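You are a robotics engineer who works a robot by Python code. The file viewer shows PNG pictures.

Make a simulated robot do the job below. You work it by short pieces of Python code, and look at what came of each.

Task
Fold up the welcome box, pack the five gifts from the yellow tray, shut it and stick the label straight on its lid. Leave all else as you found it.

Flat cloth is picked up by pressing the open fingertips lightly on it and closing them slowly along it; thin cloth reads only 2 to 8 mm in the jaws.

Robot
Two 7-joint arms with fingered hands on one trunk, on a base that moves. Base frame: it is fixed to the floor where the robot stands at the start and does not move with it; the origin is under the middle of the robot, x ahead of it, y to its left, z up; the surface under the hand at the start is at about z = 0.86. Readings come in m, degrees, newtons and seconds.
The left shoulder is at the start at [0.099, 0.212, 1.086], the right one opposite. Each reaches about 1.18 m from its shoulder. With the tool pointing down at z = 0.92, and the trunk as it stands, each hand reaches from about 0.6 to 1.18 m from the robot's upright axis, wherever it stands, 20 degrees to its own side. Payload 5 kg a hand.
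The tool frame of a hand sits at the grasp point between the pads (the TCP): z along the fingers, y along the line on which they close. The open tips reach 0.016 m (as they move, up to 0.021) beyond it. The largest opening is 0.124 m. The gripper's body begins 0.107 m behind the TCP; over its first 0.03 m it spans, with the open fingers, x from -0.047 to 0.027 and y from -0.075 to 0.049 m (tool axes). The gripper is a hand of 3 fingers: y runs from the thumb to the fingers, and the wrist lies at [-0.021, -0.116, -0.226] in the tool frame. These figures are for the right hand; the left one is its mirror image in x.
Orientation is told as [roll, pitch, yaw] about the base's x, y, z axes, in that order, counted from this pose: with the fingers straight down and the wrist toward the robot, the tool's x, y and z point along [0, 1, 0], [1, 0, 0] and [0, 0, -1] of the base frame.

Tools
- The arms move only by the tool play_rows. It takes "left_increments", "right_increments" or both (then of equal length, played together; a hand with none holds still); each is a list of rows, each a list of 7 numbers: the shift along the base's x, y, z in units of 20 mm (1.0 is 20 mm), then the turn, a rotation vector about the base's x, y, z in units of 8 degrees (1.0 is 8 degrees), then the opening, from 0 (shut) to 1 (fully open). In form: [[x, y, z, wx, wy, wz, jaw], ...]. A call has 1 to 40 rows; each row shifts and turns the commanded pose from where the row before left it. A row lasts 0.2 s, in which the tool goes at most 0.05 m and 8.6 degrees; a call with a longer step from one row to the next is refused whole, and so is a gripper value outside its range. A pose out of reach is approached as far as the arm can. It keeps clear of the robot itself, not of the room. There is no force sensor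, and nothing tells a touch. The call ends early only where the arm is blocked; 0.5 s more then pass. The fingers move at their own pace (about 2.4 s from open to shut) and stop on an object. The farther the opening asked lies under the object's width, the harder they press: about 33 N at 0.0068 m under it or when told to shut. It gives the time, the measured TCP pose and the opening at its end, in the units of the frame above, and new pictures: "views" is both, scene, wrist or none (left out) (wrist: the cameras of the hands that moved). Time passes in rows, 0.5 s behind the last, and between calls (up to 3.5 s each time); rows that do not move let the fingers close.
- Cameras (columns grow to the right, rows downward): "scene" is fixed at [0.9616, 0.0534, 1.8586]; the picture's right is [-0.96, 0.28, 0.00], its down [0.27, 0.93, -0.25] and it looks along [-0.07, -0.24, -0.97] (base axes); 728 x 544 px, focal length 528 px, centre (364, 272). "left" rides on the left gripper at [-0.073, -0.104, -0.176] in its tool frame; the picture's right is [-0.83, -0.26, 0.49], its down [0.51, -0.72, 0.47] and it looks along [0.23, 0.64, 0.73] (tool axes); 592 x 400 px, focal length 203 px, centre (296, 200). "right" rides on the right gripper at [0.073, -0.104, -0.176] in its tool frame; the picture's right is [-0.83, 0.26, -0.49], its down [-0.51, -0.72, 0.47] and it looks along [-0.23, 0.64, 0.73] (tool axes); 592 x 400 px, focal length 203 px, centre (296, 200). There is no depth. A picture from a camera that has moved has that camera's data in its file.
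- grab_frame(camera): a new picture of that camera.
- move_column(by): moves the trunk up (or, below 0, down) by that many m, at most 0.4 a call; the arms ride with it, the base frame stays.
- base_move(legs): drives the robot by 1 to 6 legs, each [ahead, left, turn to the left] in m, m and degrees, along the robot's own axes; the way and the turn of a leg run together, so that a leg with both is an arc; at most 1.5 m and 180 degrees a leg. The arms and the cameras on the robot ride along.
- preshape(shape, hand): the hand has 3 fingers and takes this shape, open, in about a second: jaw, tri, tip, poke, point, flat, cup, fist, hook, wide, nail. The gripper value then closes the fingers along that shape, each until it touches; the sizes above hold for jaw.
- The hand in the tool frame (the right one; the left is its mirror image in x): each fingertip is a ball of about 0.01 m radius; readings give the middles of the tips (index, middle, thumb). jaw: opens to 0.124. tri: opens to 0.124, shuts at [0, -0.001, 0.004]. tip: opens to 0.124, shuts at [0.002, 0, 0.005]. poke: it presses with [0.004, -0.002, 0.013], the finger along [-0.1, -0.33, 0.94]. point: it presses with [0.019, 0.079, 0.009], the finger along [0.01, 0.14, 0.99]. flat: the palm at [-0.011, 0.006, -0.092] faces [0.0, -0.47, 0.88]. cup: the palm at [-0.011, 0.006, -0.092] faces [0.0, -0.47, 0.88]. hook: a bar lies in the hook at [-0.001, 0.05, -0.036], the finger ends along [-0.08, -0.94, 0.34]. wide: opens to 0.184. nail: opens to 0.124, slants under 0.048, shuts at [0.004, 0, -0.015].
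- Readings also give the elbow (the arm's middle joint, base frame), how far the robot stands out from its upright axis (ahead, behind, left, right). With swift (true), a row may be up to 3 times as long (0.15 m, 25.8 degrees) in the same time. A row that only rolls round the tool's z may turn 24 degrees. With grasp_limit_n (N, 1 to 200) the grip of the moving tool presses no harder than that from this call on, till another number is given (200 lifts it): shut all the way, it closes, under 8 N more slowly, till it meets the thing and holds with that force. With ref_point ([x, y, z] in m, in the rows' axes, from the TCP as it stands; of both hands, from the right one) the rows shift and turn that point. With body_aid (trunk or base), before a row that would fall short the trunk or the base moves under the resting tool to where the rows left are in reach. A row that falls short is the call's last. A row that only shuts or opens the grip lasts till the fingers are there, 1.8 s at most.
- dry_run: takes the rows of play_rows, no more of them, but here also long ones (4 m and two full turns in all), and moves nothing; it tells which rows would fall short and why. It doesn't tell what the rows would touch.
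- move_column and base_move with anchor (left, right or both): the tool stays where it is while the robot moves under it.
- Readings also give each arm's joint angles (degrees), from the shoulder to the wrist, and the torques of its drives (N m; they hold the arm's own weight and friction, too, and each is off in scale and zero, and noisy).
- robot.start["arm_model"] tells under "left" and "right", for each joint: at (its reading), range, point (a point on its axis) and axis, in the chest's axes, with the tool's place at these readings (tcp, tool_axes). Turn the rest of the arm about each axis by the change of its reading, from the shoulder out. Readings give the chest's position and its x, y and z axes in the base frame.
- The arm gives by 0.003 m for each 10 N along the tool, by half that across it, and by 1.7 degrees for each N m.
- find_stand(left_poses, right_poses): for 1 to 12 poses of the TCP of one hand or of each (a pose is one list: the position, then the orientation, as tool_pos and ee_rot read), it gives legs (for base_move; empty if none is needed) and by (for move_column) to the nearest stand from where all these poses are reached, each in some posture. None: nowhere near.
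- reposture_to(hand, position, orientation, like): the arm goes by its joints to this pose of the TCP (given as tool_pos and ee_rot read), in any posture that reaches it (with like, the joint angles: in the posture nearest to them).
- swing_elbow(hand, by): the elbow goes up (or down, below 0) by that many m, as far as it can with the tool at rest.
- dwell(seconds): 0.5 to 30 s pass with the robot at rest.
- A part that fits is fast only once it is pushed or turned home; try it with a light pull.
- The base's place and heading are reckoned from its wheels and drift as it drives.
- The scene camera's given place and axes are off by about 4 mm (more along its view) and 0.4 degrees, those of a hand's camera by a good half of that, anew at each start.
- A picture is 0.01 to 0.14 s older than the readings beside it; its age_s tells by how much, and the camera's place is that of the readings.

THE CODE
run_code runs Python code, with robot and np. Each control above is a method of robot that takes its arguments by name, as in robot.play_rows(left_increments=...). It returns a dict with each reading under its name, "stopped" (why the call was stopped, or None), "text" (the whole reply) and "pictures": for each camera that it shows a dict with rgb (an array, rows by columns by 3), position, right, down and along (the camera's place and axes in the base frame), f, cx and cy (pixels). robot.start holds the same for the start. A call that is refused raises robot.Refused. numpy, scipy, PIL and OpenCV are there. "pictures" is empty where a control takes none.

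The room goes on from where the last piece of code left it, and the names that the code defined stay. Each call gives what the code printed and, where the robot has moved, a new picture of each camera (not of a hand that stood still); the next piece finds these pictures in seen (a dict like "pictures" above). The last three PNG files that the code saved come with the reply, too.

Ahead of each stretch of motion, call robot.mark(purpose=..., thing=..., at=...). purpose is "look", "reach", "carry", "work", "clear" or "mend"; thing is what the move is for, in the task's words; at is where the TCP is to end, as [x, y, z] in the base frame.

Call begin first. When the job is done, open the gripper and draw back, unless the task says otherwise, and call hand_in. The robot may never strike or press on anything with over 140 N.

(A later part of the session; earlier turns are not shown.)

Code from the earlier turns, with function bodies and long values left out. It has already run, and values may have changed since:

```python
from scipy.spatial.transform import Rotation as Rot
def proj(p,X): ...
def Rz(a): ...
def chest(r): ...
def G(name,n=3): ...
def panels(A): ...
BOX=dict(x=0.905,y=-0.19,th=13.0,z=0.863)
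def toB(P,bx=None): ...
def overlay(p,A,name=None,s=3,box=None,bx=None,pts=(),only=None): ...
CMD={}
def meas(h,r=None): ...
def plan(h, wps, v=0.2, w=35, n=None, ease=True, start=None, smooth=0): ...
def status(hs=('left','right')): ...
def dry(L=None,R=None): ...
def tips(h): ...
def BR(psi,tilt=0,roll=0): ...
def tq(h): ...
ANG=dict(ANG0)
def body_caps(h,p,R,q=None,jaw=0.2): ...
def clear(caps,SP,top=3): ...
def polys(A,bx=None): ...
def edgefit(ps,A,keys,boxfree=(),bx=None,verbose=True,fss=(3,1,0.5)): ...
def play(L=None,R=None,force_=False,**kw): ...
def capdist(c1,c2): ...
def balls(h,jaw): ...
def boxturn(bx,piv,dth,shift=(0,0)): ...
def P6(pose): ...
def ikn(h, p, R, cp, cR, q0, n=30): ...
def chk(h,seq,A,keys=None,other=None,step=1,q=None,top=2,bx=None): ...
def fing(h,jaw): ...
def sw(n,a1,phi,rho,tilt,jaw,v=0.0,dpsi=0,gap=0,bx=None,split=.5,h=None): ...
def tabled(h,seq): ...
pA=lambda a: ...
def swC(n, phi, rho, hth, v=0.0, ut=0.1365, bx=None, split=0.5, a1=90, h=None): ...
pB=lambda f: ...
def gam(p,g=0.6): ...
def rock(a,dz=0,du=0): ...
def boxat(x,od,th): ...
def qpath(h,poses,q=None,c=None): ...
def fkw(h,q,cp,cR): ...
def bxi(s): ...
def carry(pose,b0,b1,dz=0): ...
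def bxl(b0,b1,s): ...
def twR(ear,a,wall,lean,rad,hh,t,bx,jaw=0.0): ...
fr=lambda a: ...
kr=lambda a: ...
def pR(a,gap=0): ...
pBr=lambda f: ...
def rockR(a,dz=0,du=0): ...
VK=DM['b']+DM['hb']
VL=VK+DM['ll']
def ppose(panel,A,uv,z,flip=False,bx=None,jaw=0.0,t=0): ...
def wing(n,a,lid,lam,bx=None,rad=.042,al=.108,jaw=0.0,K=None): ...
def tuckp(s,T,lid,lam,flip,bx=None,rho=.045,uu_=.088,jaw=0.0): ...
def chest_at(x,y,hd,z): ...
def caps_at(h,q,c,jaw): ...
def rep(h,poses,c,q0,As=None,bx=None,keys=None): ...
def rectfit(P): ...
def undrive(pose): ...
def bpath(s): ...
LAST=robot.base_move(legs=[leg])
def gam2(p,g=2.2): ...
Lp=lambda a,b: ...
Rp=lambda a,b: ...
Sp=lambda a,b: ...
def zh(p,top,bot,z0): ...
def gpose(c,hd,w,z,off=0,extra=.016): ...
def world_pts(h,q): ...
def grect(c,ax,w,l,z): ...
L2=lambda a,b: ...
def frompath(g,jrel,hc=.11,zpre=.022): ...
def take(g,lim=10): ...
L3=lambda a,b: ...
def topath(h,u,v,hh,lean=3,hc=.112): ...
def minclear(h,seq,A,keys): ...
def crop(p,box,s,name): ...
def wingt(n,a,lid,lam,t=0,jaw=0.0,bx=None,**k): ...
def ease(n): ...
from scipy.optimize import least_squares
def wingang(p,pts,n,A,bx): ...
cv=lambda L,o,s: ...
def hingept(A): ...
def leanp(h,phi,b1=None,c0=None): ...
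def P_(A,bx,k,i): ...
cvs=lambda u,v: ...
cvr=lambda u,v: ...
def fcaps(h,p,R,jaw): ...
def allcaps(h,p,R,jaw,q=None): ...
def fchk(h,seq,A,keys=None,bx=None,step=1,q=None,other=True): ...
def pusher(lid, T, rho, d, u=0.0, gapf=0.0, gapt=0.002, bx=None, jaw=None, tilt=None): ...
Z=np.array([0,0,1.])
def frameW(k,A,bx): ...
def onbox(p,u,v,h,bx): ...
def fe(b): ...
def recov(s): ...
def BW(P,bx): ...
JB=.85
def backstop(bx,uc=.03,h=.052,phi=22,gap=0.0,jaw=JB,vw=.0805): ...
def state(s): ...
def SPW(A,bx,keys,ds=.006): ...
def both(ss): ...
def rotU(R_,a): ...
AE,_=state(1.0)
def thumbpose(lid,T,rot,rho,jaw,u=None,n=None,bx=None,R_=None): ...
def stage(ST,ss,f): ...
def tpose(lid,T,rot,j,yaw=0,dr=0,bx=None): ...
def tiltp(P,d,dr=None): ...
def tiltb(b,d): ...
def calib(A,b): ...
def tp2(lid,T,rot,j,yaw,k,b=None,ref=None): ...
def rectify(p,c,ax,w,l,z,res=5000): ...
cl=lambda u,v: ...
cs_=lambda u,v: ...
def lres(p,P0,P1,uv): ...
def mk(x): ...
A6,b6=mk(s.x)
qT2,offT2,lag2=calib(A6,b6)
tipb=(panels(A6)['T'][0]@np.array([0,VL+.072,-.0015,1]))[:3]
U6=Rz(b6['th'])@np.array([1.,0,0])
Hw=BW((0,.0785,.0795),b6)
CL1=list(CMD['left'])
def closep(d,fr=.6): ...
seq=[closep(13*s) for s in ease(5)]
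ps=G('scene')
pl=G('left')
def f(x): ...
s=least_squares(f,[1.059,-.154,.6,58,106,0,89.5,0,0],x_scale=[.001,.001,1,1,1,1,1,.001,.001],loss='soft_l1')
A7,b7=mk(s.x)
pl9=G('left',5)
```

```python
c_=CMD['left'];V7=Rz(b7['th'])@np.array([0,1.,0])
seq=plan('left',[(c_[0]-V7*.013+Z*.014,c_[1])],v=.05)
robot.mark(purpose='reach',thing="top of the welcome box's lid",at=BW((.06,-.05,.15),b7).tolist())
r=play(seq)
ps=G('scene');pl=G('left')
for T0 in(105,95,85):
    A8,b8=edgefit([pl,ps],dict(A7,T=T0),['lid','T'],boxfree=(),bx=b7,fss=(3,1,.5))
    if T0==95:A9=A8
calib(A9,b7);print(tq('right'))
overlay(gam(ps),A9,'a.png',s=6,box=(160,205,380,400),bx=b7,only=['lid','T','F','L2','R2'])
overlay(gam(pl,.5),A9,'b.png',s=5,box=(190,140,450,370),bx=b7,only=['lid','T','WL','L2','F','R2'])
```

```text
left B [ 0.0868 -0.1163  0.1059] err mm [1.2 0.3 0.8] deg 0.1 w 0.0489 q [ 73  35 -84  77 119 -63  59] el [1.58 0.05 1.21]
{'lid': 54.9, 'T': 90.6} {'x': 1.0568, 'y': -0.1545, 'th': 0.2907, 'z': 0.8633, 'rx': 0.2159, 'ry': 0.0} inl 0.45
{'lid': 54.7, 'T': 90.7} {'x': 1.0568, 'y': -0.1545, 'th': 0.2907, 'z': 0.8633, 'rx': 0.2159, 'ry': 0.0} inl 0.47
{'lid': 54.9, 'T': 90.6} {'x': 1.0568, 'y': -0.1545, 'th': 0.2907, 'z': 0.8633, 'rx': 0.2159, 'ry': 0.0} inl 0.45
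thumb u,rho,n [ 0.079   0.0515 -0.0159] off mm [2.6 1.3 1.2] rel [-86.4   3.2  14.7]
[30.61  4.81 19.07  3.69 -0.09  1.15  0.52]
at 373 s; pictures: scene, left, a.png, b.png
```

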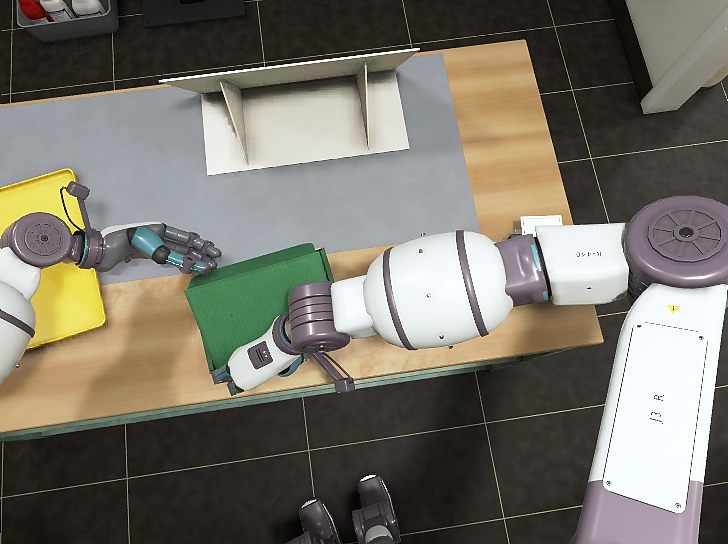

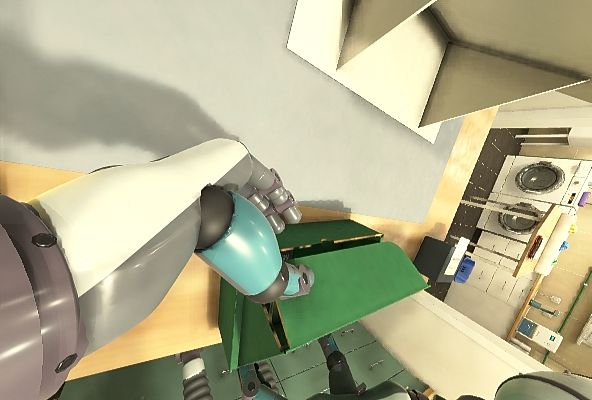

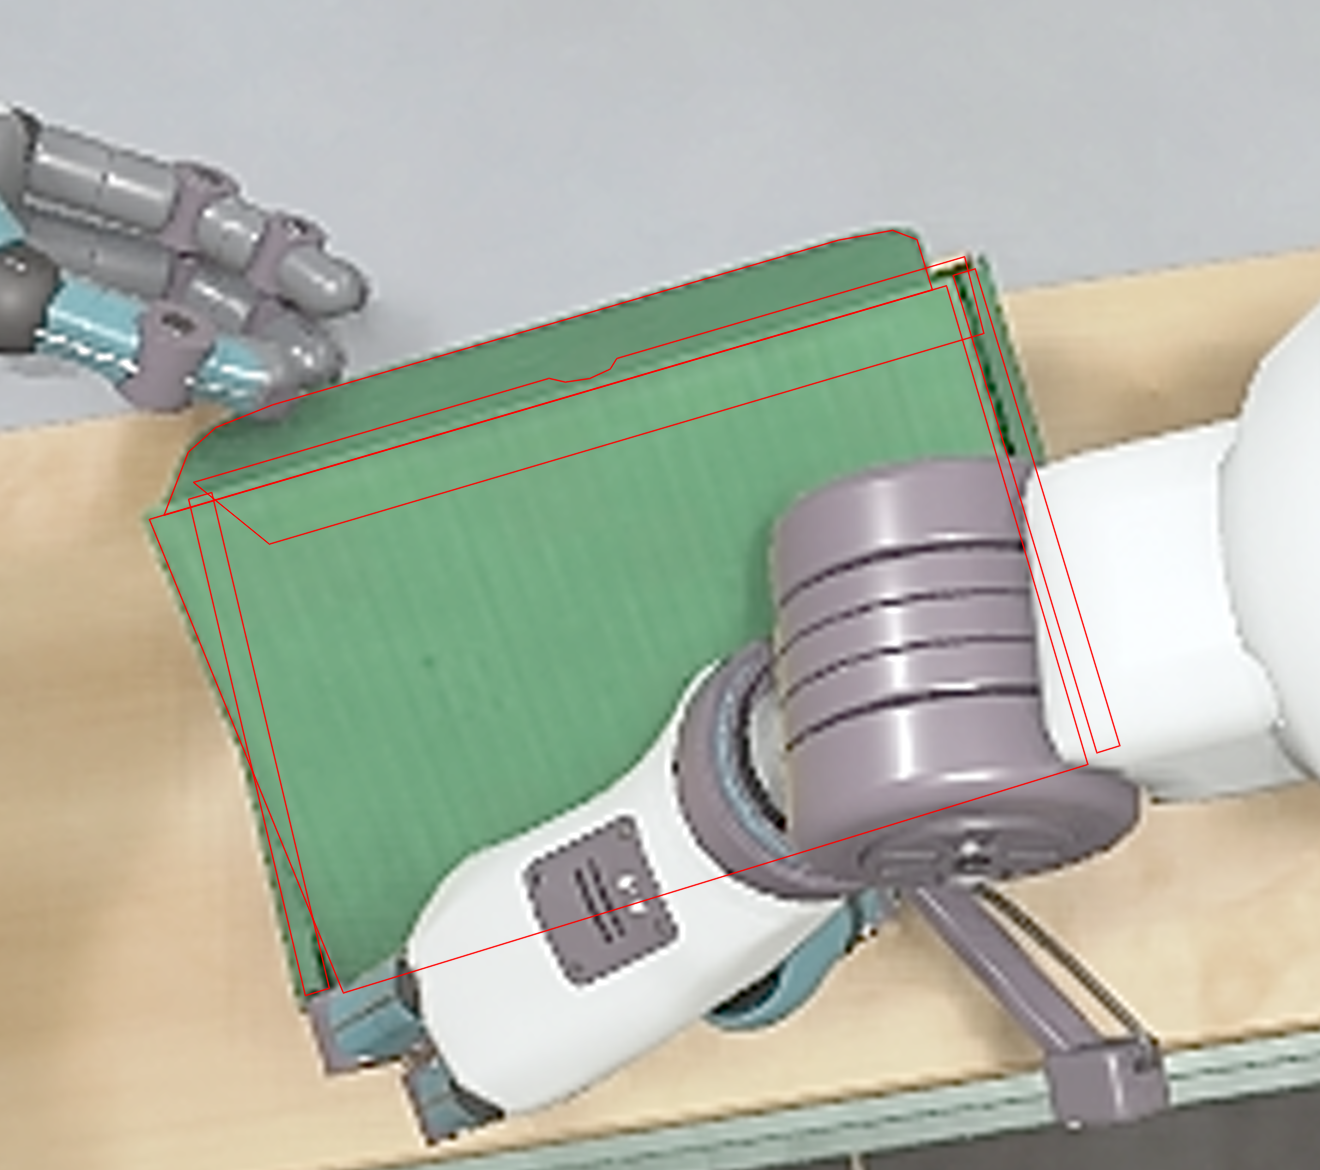

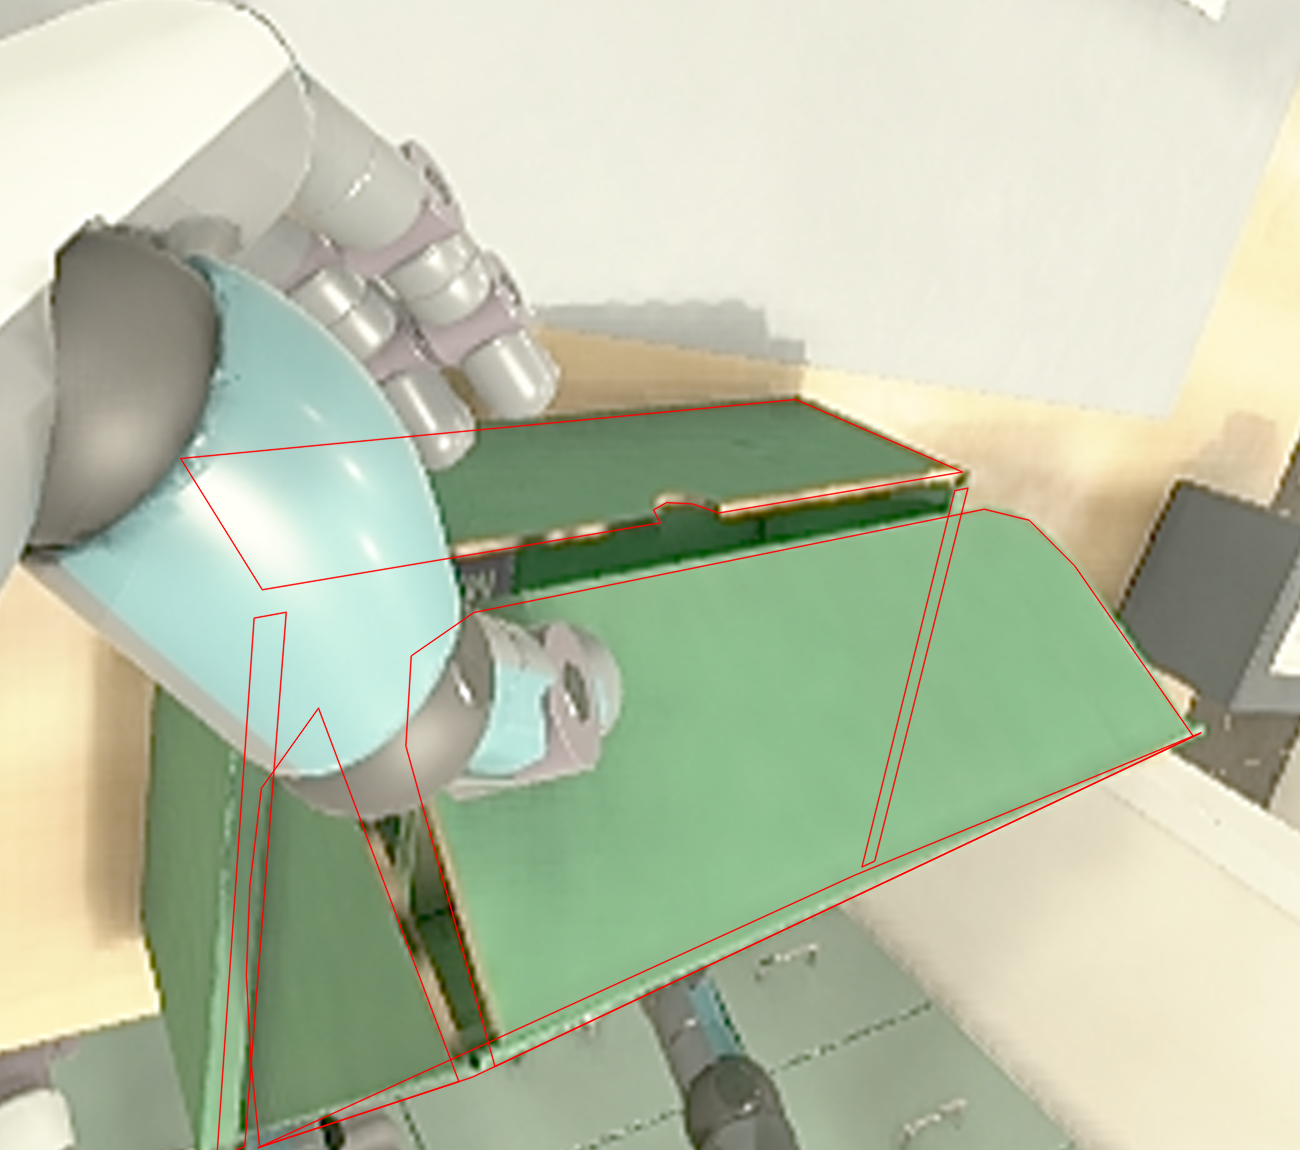

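```python
b7=dict(b7,rx=0,z=.863);A9=dict(A9,F=89);BOX.update(x=b7['x'],y=b7['y'],th=b7['th']);ANG.update(A9)
tr=tips('right');print([toB(t_).round(4) for t_ in tr])
Mc=CMD['right'][0]+CMD['right'][1]@balls('right',JB)[1][0];print(toB(Mc),np.degrees(Rot.from_matrix(CMD['right'][1]@BR(0).T).as_rotvec()))
def rpose(psi,tilt,j,roll=0,dM=(0,0,0)):
    R_=BR(psi,tilt,roll);return [Mc+Rz(BOX['th'])@np.array(dM)-R_@balls('right',j)[1][0],R_,j]
def thumb_n(P,lid):
    t_=P[0]+P[1]@balls('right',P[2])[2][0];q=np.linalg.inv(frameW('lid',dict(ANG,lid=lid),BOX))@np.r_[t_,1];return np.array([q[0],q[1]-VK,q[2]])
from scipy.optimize import brentq
def rpress(lid,psi=80,j=.9,n=-.0130,dM=(0,0,0)):
    t=brentq(lambda t:thumb_n(rpose(psi,t,j,dM=dM),lid)[2]-n,-75,10);return rpose(psi,t,j,dM=dM),t
for lid in(55,60,66,72,82,90):
    P,t=rpress(lid);print(lid,round(t,1),thumb_n(P,lid).round(3))
c=chest(LAST);cp,cR=c
P55,t55=rpress(55,n=-.018)
wp=[rpose(14,-18,JB,-2),rpose(35,-38,.87),rpose(60,-48,.9),P55]
seq=plan('right',wp,w=38,v=.2);q=np.array(LAST['right_joint angles'],float)
SP=SPW(ANG,BOX,['lid','K','T','L2'],.004);co=body_caps('left',*meas('left'),np.array(LAST['left_joint angles']),.38)
for i,P in enumerate(seq):
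    q,e=ikn('right',P[0],P[1],cp,cR,q);cs=allcaps('right',*P,q)
    print(i,toB(P[0]+P[1]@balls('right',P[2])[1][0]).round(4),q.round().astype(int),round(e,3),clear(cs,SP,4),capdist(body_caps('right',P[0],P[1],q,P[2]),co))
print(dry(None,seq).split('\n')[0])
```

```text
[array([0.0882, 0.1116, 0.0466]), array([0.0902, 0.0865, 0.0487]), array([-0.0358,  0.0928,  0.048 ])]
[0.0901 0.0858 0.0487] [-2.9979 -0.132   4.4583]
55 -48.3 [ 0.06   0.101 -0.013]
60 -44.3 [ 0.059  0.102 -0.013]
66 -39.4 [ 0.057  0.103 -0.013]
72 -34.5 [ 0.056  0.105 -0.013]
82 -25.9 [ 0.054  0.109 -0.013]
90 -18.8 [ 0.053  0.112 -0.013]
0 [0.0904 0.0858 0.0486] [  86   49 -109  122   77  -37  -19] 0.0 [(-0.002, 'm0', 'K'), (-0.001, 't0', 'K'), (0.0, 'm0', 'lid'), (0.0, 't0', 'lid')] (0.164, 'hand', 'thumb1')
1 [0.091  0.0859 0.0486] [  89   46 -109  122   77  -42  -18] 0.0 [(-0.006, 't0', 'K'), (-0.005, 't0', 'lid'), (-0.002, 'm0', 'K'), (0.001, 'm0', 'lid')] (0.161, 'hand', 'thumb1')
2 [0.0908 0.0859 0.0486] [  91   42 -110  121   78  -48  -17] 0.0 [(-0.011, 't0', 'lid'), (-0.01, 't0', 'K'), (-0.002, 'm0', 'K'), (0.002, 'mid1', 'K')] (0.157, 'hand', 'thumb1')
3 [0.0905 0.086  0.0486] [  94   38 -111  120   79  -54  -18] 0.0 [(-0.007, 't0', 'lid'), (-0.002, 'm0', 'K'), (0.004, 'mid1', 'K'), (0.005, 't0', 'K')] (0.154, 'hand', 'thumb1')
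4 [0.0915 0.0865 0.0485] [  96   34 -112  119   79  -58  -20] 0.0 [(-0.003, 't0', 'lid'), (-0.002, 'm0', 'K'), (0.008, 'mid1', 'K'), (0.01, 'mid1', 'L2')] (0.153, 'hand', 'thumb1')
5 [0.0916 0.0866 0.0484] [  97   31 -113  118   80  -62  -23] 0.0 [(-0.002, 'm0', 'K'), (0.0, 't0', 'lid'), (0.012, 'mid1', 'K'), (0.014, 'm0', 'lid')] (0.154, 'hand', 'thumb1')
6 [0.0909 0.0862 0.0485] [  99   27 -115  117   80  -66  -25] 0.0 [(-0.002, 'm0', 'K'), (0.004, 't0', 'lid'), (0.015, 'mid1', 'K'), (0.017, 'm0', 'lid')] (0.156, 'hand', 'thumb1')
7 [0.0905 0.0861 0.0487] [ 100   24 -116  117   79  -69  -28] 0.0 [(-0.002, 'm0', 'K'), (0.007, 't0', 'lid'), (0.017, 'i0', 'K'), (0.019, 'm0', 'lid')] (0.149, 'thumb1', 'thumb1')
8 [0.091  0.0866 0.0487] [ 101   22 -117  118   77  -70  -32] 0.0 [(-0.002, 'm0', 'K'), (0.007, 't0', 'lid'), (0.015, 'i0', 'K'), (0.021, 'm0', 'lid')] (0.142, 'thumb1', 'thumb1')
9 [0.0909 0.0866 0.0487] [ 102   21 -118  119   75  -71  -36] 0.0 [(-0.002, 'm0', 'K'), (0.007, 't0', 'lid'), (0.013, 'i0', 'K'), (0.022, 'm0', 'lid')] (0.135, 'thumb1', 'thumb1')
10 [0.0903 0.086  0.0487] [ 103   19 -119  120   73  -71  -40] 0.0 [(-0.002, 'm0', 'K'), (0.008, 't0', 'lid'), (0.01, 'i0', 'K'), (0.022, 'm0', 'lid')] (0.129, 'thumb1', 'thumb1')
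11 [0.0904 0.0862 0.0487] [ 104   19 -121  121   71  -71  -44] 0.0 [(-0.002, 'm0', 'K'), (0.007, 't0', 'lid'), (0.008, 'i0', 'K'), (0.022, 'm0', 'lid')] (0.124, 'thumb1', 'thumb1')
12 [0.0904 0.0863 0.0487] [ 105   19 -122  122   68  -69  -49] 0.0 [(-0.002, 'm0', 'K'), (0.005, 'i0', 'K'), (0.006, 't0', 'lid'), (0.022, 'm0', 'lid')] (0.119, 'thumb1', 'thumb1')
13 [0.0902 0.086  0.0487] [ 105   19 -123  123   67  -68  -53] 0.0 [(-0.002, 'm0', 'K'), (0.003, 'i0', 'K'), (0.006, 't0', 'lid'), (0.022, 'm0', 'lid')] (0.116, 'thumb1', 'thumb1')
14 [0.0901 0.0858 0.0487] [ 105   19 -123  123   66  -68  -55] 0.0 [(-0.002, 'm0', 'K'), (0.002, 'i0', 'K'), (0.005, 't0', 'lid'), (0.022, 'm0', 'lid')] (0.115, 'thumb1', 'thumb1')
every row is in reach
at 373 s; pictures: scene
```

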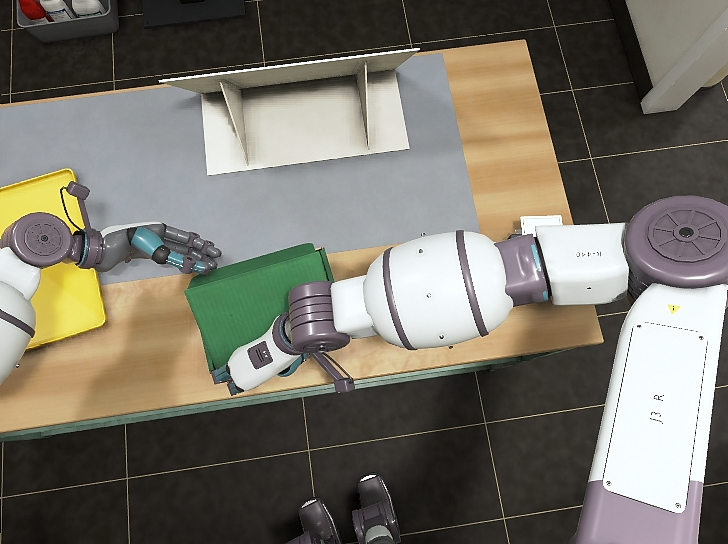

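```python
dMe=(0,.0015,0)
P55,t55=rpress(55,n=-.016,dM=dMe)
wp=[rpose(4,-13,JB,-3),rpose(8,-27,JB,-2),rpose(22,-40,.88),rpose(50,-49,.9,dM=(0,.001,0)),P55]
seq=plan('right',wp,w=38,v=.2)
# keep jaw steps coarse
for P in seq: P[2]=JB if P[2]<.875 else .9
print([clear(allcaps('right',*P),SP,1)[0][0:2] for P in seq],[round(thumb_n(P,55)[2],3) for P in seq])
RLg=CMD['left'][1].copy();JL=CMD['left'][2];offL=np.array([.0028,0,.002])
def lguide(lid,T,rho,n=-.0152):
    P=(frameW('T',dict(ANG,lid=lid,T=T),BOX)@np.array([.080,VL+rho,n,1]))[:3];return [P-offL-RLg@balls('left',JL)[2][0],RLg,JL]
print(toB(lguide(54.8,90.6,.0515)[0]),toB(CMD['left'][0]),toB(lguide(60,106,.041)[0]))
ss=ease(6)
sR=seq+[rpress(55+5*s,n=-.0125,dM=dMe)[0] for s in ss]
l0=CMD['left'][0];l1=lguide(60,106,.041)[0]
sL=[list(CMD['left'])]*len(seq)+[[l0+(l1-l0)*s,RLg,JL] for s in ss]
robot.mark(purpose='work',thing="press the welcome box's lid down while its flap is guided in",at=sR[-1][0].tolist())
r=play(sL,sR)
ps=G('scene');pl=G('left');pr=G('right')
A8,b8=edgefit([pl,ps],dict(ANG,lid=60,T=105),['lid','T'],boxfree=('x','y','th'),bx=BOX,fss=(3,1,.5))
calib(A8,b8);print((panels(A8)['T'][0]@np.array([0,VL+.072,-.0015,1]))[1:3],LAST['right_fingertips'])
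overlay(gam(ps),A8,'a.png',s=6,box=(160,205,380,400),bx=b8,only=['lid','T','F','L2','R2'])
overlay(gam(pl,.5),A8,'b.png',s=5,box=(190,140,450,370),bx=b8,only=['lid','T','WL','L2','F','R2'])
```

```text
[(-0.002, 'm0'), (-0.002, 'm0'), (-0.002, 'm0'), (-0.002, 'm0'), (-0.002, 'm0'), (-0.002, 'm0'), (-0.002, 'm0'), (-0.001, 'm0'), (-0.001, 'm0'), (-0.001, 'm0'), (-0.001, 'm0'), (-0.001, 'm0'), (-0.0, 'm0'), (-0.0, 'm0'), (-0.001, 'm0'), (-0.001, 'm0')] [np.float64(0.014), np.float64(0.003), np.float64(-0.01), np.float64(-0.021), np.float64(-0.028), np.float64(-0.031), np.float64(-0.035), np.float64(-0.034), np.float64(-0.032), np.float64(-0.031), np.float64(-0.03), np.float64(-0.026), np.float64(-0.022), np.float64(-0.019), np.float64(-0.017), np.float64(-0.016)]
[ 0.0758 -0.1075  0.1036] [ 0.0751 -0.1096  0.1051] [ 0.0758 -0.0978  0.0896]
left B [ 0.0781 -0.0986  0.0893] err mm [ 2.3 -0.7 -0.3] deg 0.2 w 0.0478 q [ 72  36 -84  78 118 -62  59] el [1.58 0.05 1.2 ]
right B [0.0666 0.0484 0.0975] err mm [-0.7  1.4  0.1] deg 0.4 w 0.1108 q [ 104   22 -120  121   73  -66  -63] el [ 0.77 -0.1   1.41]
Traceback (most recent call last):
  File "code178", line 19, in <module>
    A8,b8=edgefit([pl,ps],dict(ANG,lid=60,T=105),['lid','T'],boxfree=('x','y','th'),bx=BOX,fss=(3,1,.5))
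          ~~~~~~~^^^^^^^^^^^^^^^^^^^^^^^^^^^^^^^^^^^^^^^^^^^^^^^^^^^^^^^^^^^^^^^^^^^^^^^^^^^^^^^^^^^^^^^
  File "code30", line 10, in edgefit
    bx0=dict(bx or BOX);bx0.setdefault('rx',0);bx0.setdefault('ry',0);cs=[gcont(p)[0] for p in ps]
                                                                          ~~~~~^^^
  File "code17", line 9, in gcont
    c=np.vstack([k[:,0,:] for k in c if cv2.contourArea(k)>2500]).astype(float)[::step];c=(c+.5)/3
      ~~~~~~~~~^^^^^^^^^^^^^^^^^^^^^^^^^^^^^^^^^^^^^^^^^^^^^^^^^^
ValueError: need at least one array to concatenate
at 378 s; pictures: scene, right, left
```

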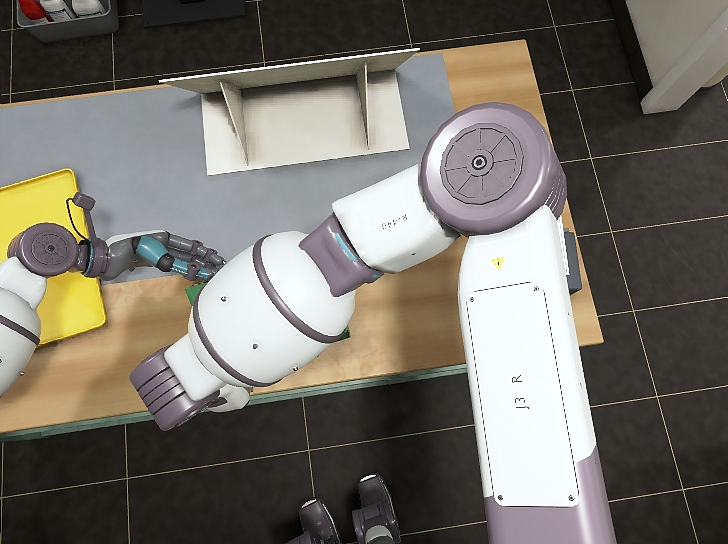

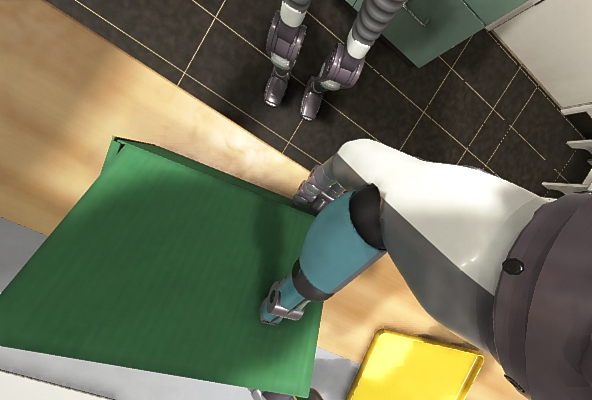

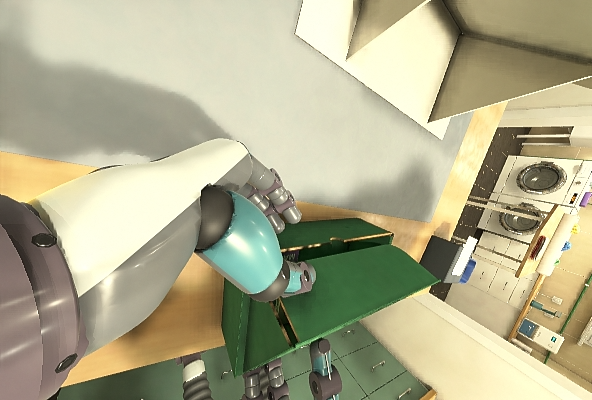

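```python
A8,b8=edgefit([pl],dict(ANG,lid=60,T=105),['lid','T'],boxfree=('x','y','th'),bx=BOX,fss=(3,1,.5))
calib(A8,b8);print((panels(A8)['T'][0]@np.array([0,VL+.072,-.0015,1]))[1:3],LAST['right_fingertips'])
overlay(gam(pl,.5),A8,'b.png',s=6,box=(210,190,450,380),bx=b8,only=['lid','T','WL','L2','F','R2'])
crop(gam(pl,.5),(210,190,450,380),6,'a.png')
overlay(gam(pr,.6),A8,'c.png',s=3,box=(0,120,400,400),bx=b8,only=['lid','K'])
```

```text
{'lid': 58.8, 'T': 104.4} {'x': 1.0574, 'y': -0.1548, 'th': 0.116, 'z': 0.863, 'rx': 0.0, 'ry': 0.0} inl 0.51
thumb u,rho,n [ 0.0786  0.048  -0.0144] off mm [ 1.8 -1.8 -0.9] rel [-104.     5.6   14.4]
[-0.0746  0.0903] [[0.0089, 0.0607, 0.006], [-0.0162, 0.0652, 0.0049], [-0.0011, -0.064, 0.0038]]
at 378 s; pictures: b.png, a.png, c.png
```

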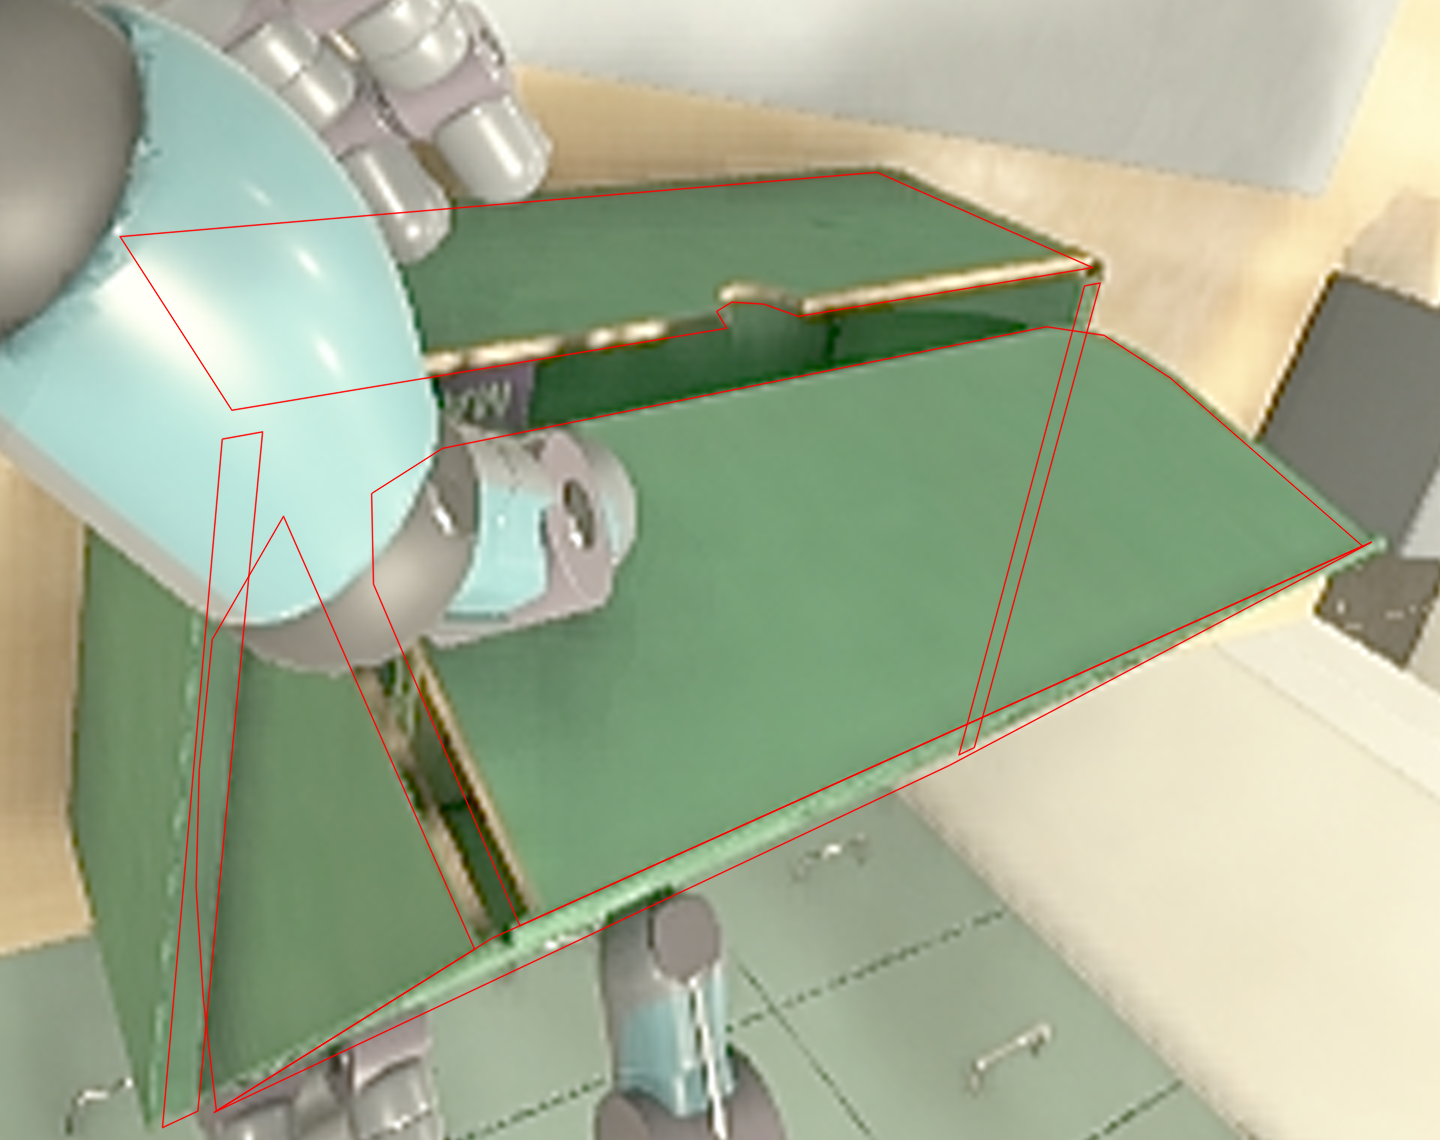

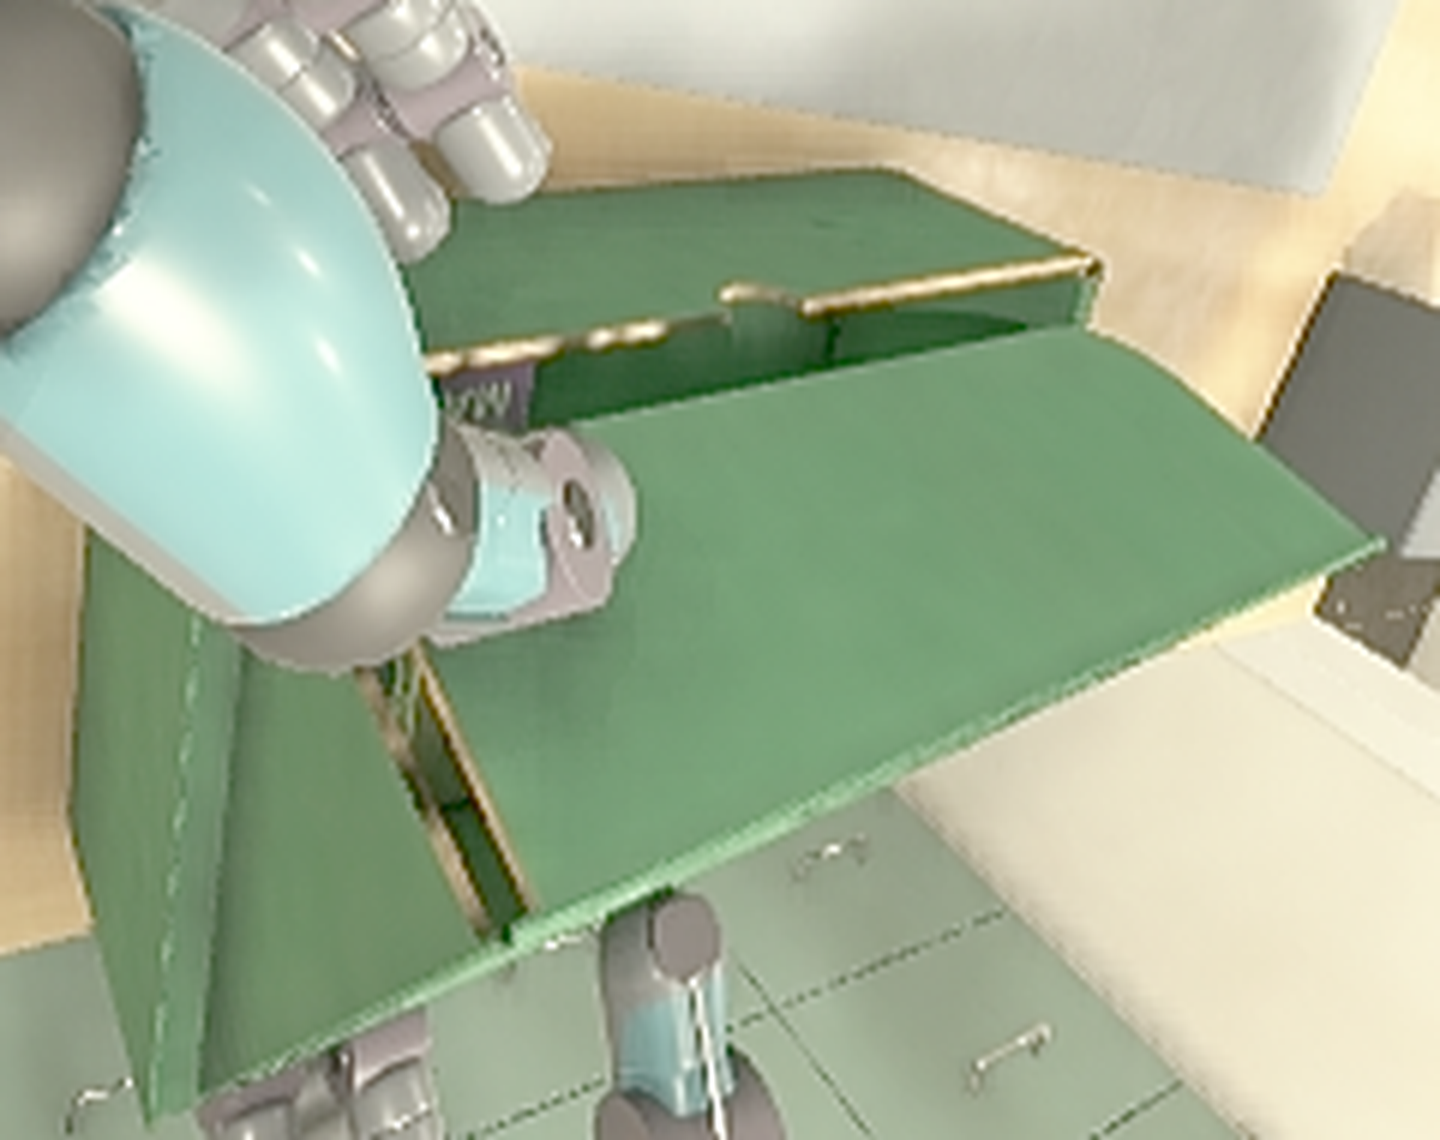

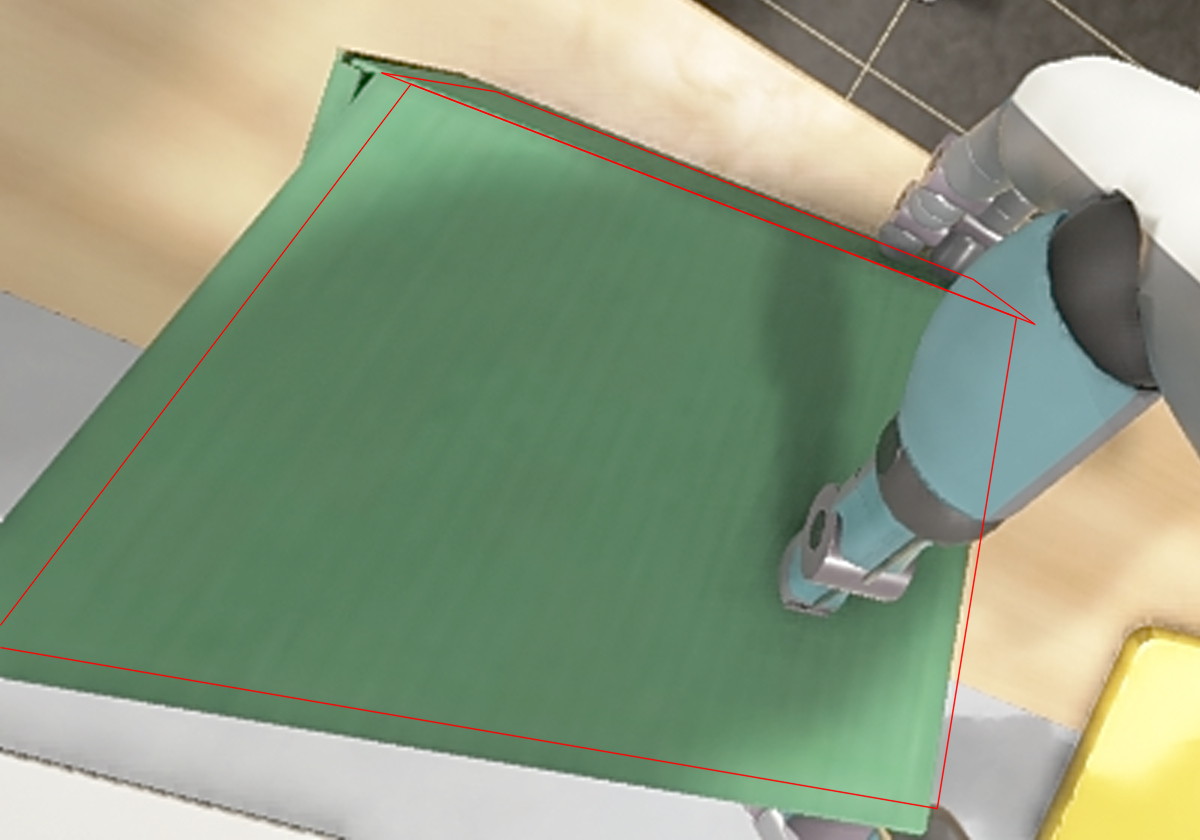

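```python
base=lguide(58.3,104.4,.048)[0];l0=CMD['left'][0].copy()
X=stage([(58.3,104.4,.048),(63,106,.041),(68,104,.034)],ease(7),None)
sL=[[l0+lguide(*x)[0]-base,RLg,JL] for x in X]
sR=[rpress(x[0]+1.8,n=-.0125,dM=dMe)[0] for x in X]
print([toB(P[0]).round(4) for P in sL])
r=play(sL,sR)
pl=G('left');pr=G('right')
A8,b8=edgefit([pl],dict(ANG,lid=68,T=104),['lid','T'],boxfree=('x','y','th'),bx=BOX,fss=(3,1,.5));print(LAST['right_fingertips'])
overlay(gam(pl,.5),A8,'b.png',s=6,box=(210,190,450,380),bx=b8,only=['lid','T','WL','L2','F','R2'])
crop(gam(pl,.5),(210,190,450,380),6,'a.png')
```

```text
[array([ 0.0758, -0.0977,  0.0884]), array([ 0.0758, -0.0975,  0.086 ]), array([ 0.0758, -0.0977,  0.0837]), array([ 0.0758, -0.0982,  0.0815]), array([ 0.0758, -0.099 ,  0.0794]), array([ 0.0758, -0.1   ,  0.0772]), array([ 0.0758, -0.1005,  0.0762])]
left B [ 0.0773 -0.1008  0.0768] err mm [ 1.5 -0.2  0.6] deg 0.3 w 0.0483 q [ 72  35 -85  76 119 -61  57] el [1.57 0.05 1.2 ]
right B [0.067  0.042  0.0921] err mm [0.8 1.3 1.2] deg 0.8 w 0.1083 q [ 103   23 -119  117   83  -64  -72] el [ 0.75 -0.1   1.4 ]
{'lid': 67.2, 'T': 99.4} {'x': 1.057, 'y': -0.1531, 'th': -0.1948, 'z': 0.863, 'rx': 0.0, 'ry': 0.0} inl 0.49
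[[0.0092, 0.0615, 0.0045], [-0.016, 0.0638, 0.0039], [-0.0013, -0.0652, 0.0043]]
at 379 s; pictures: scene, right, left, b.png, a.png
```

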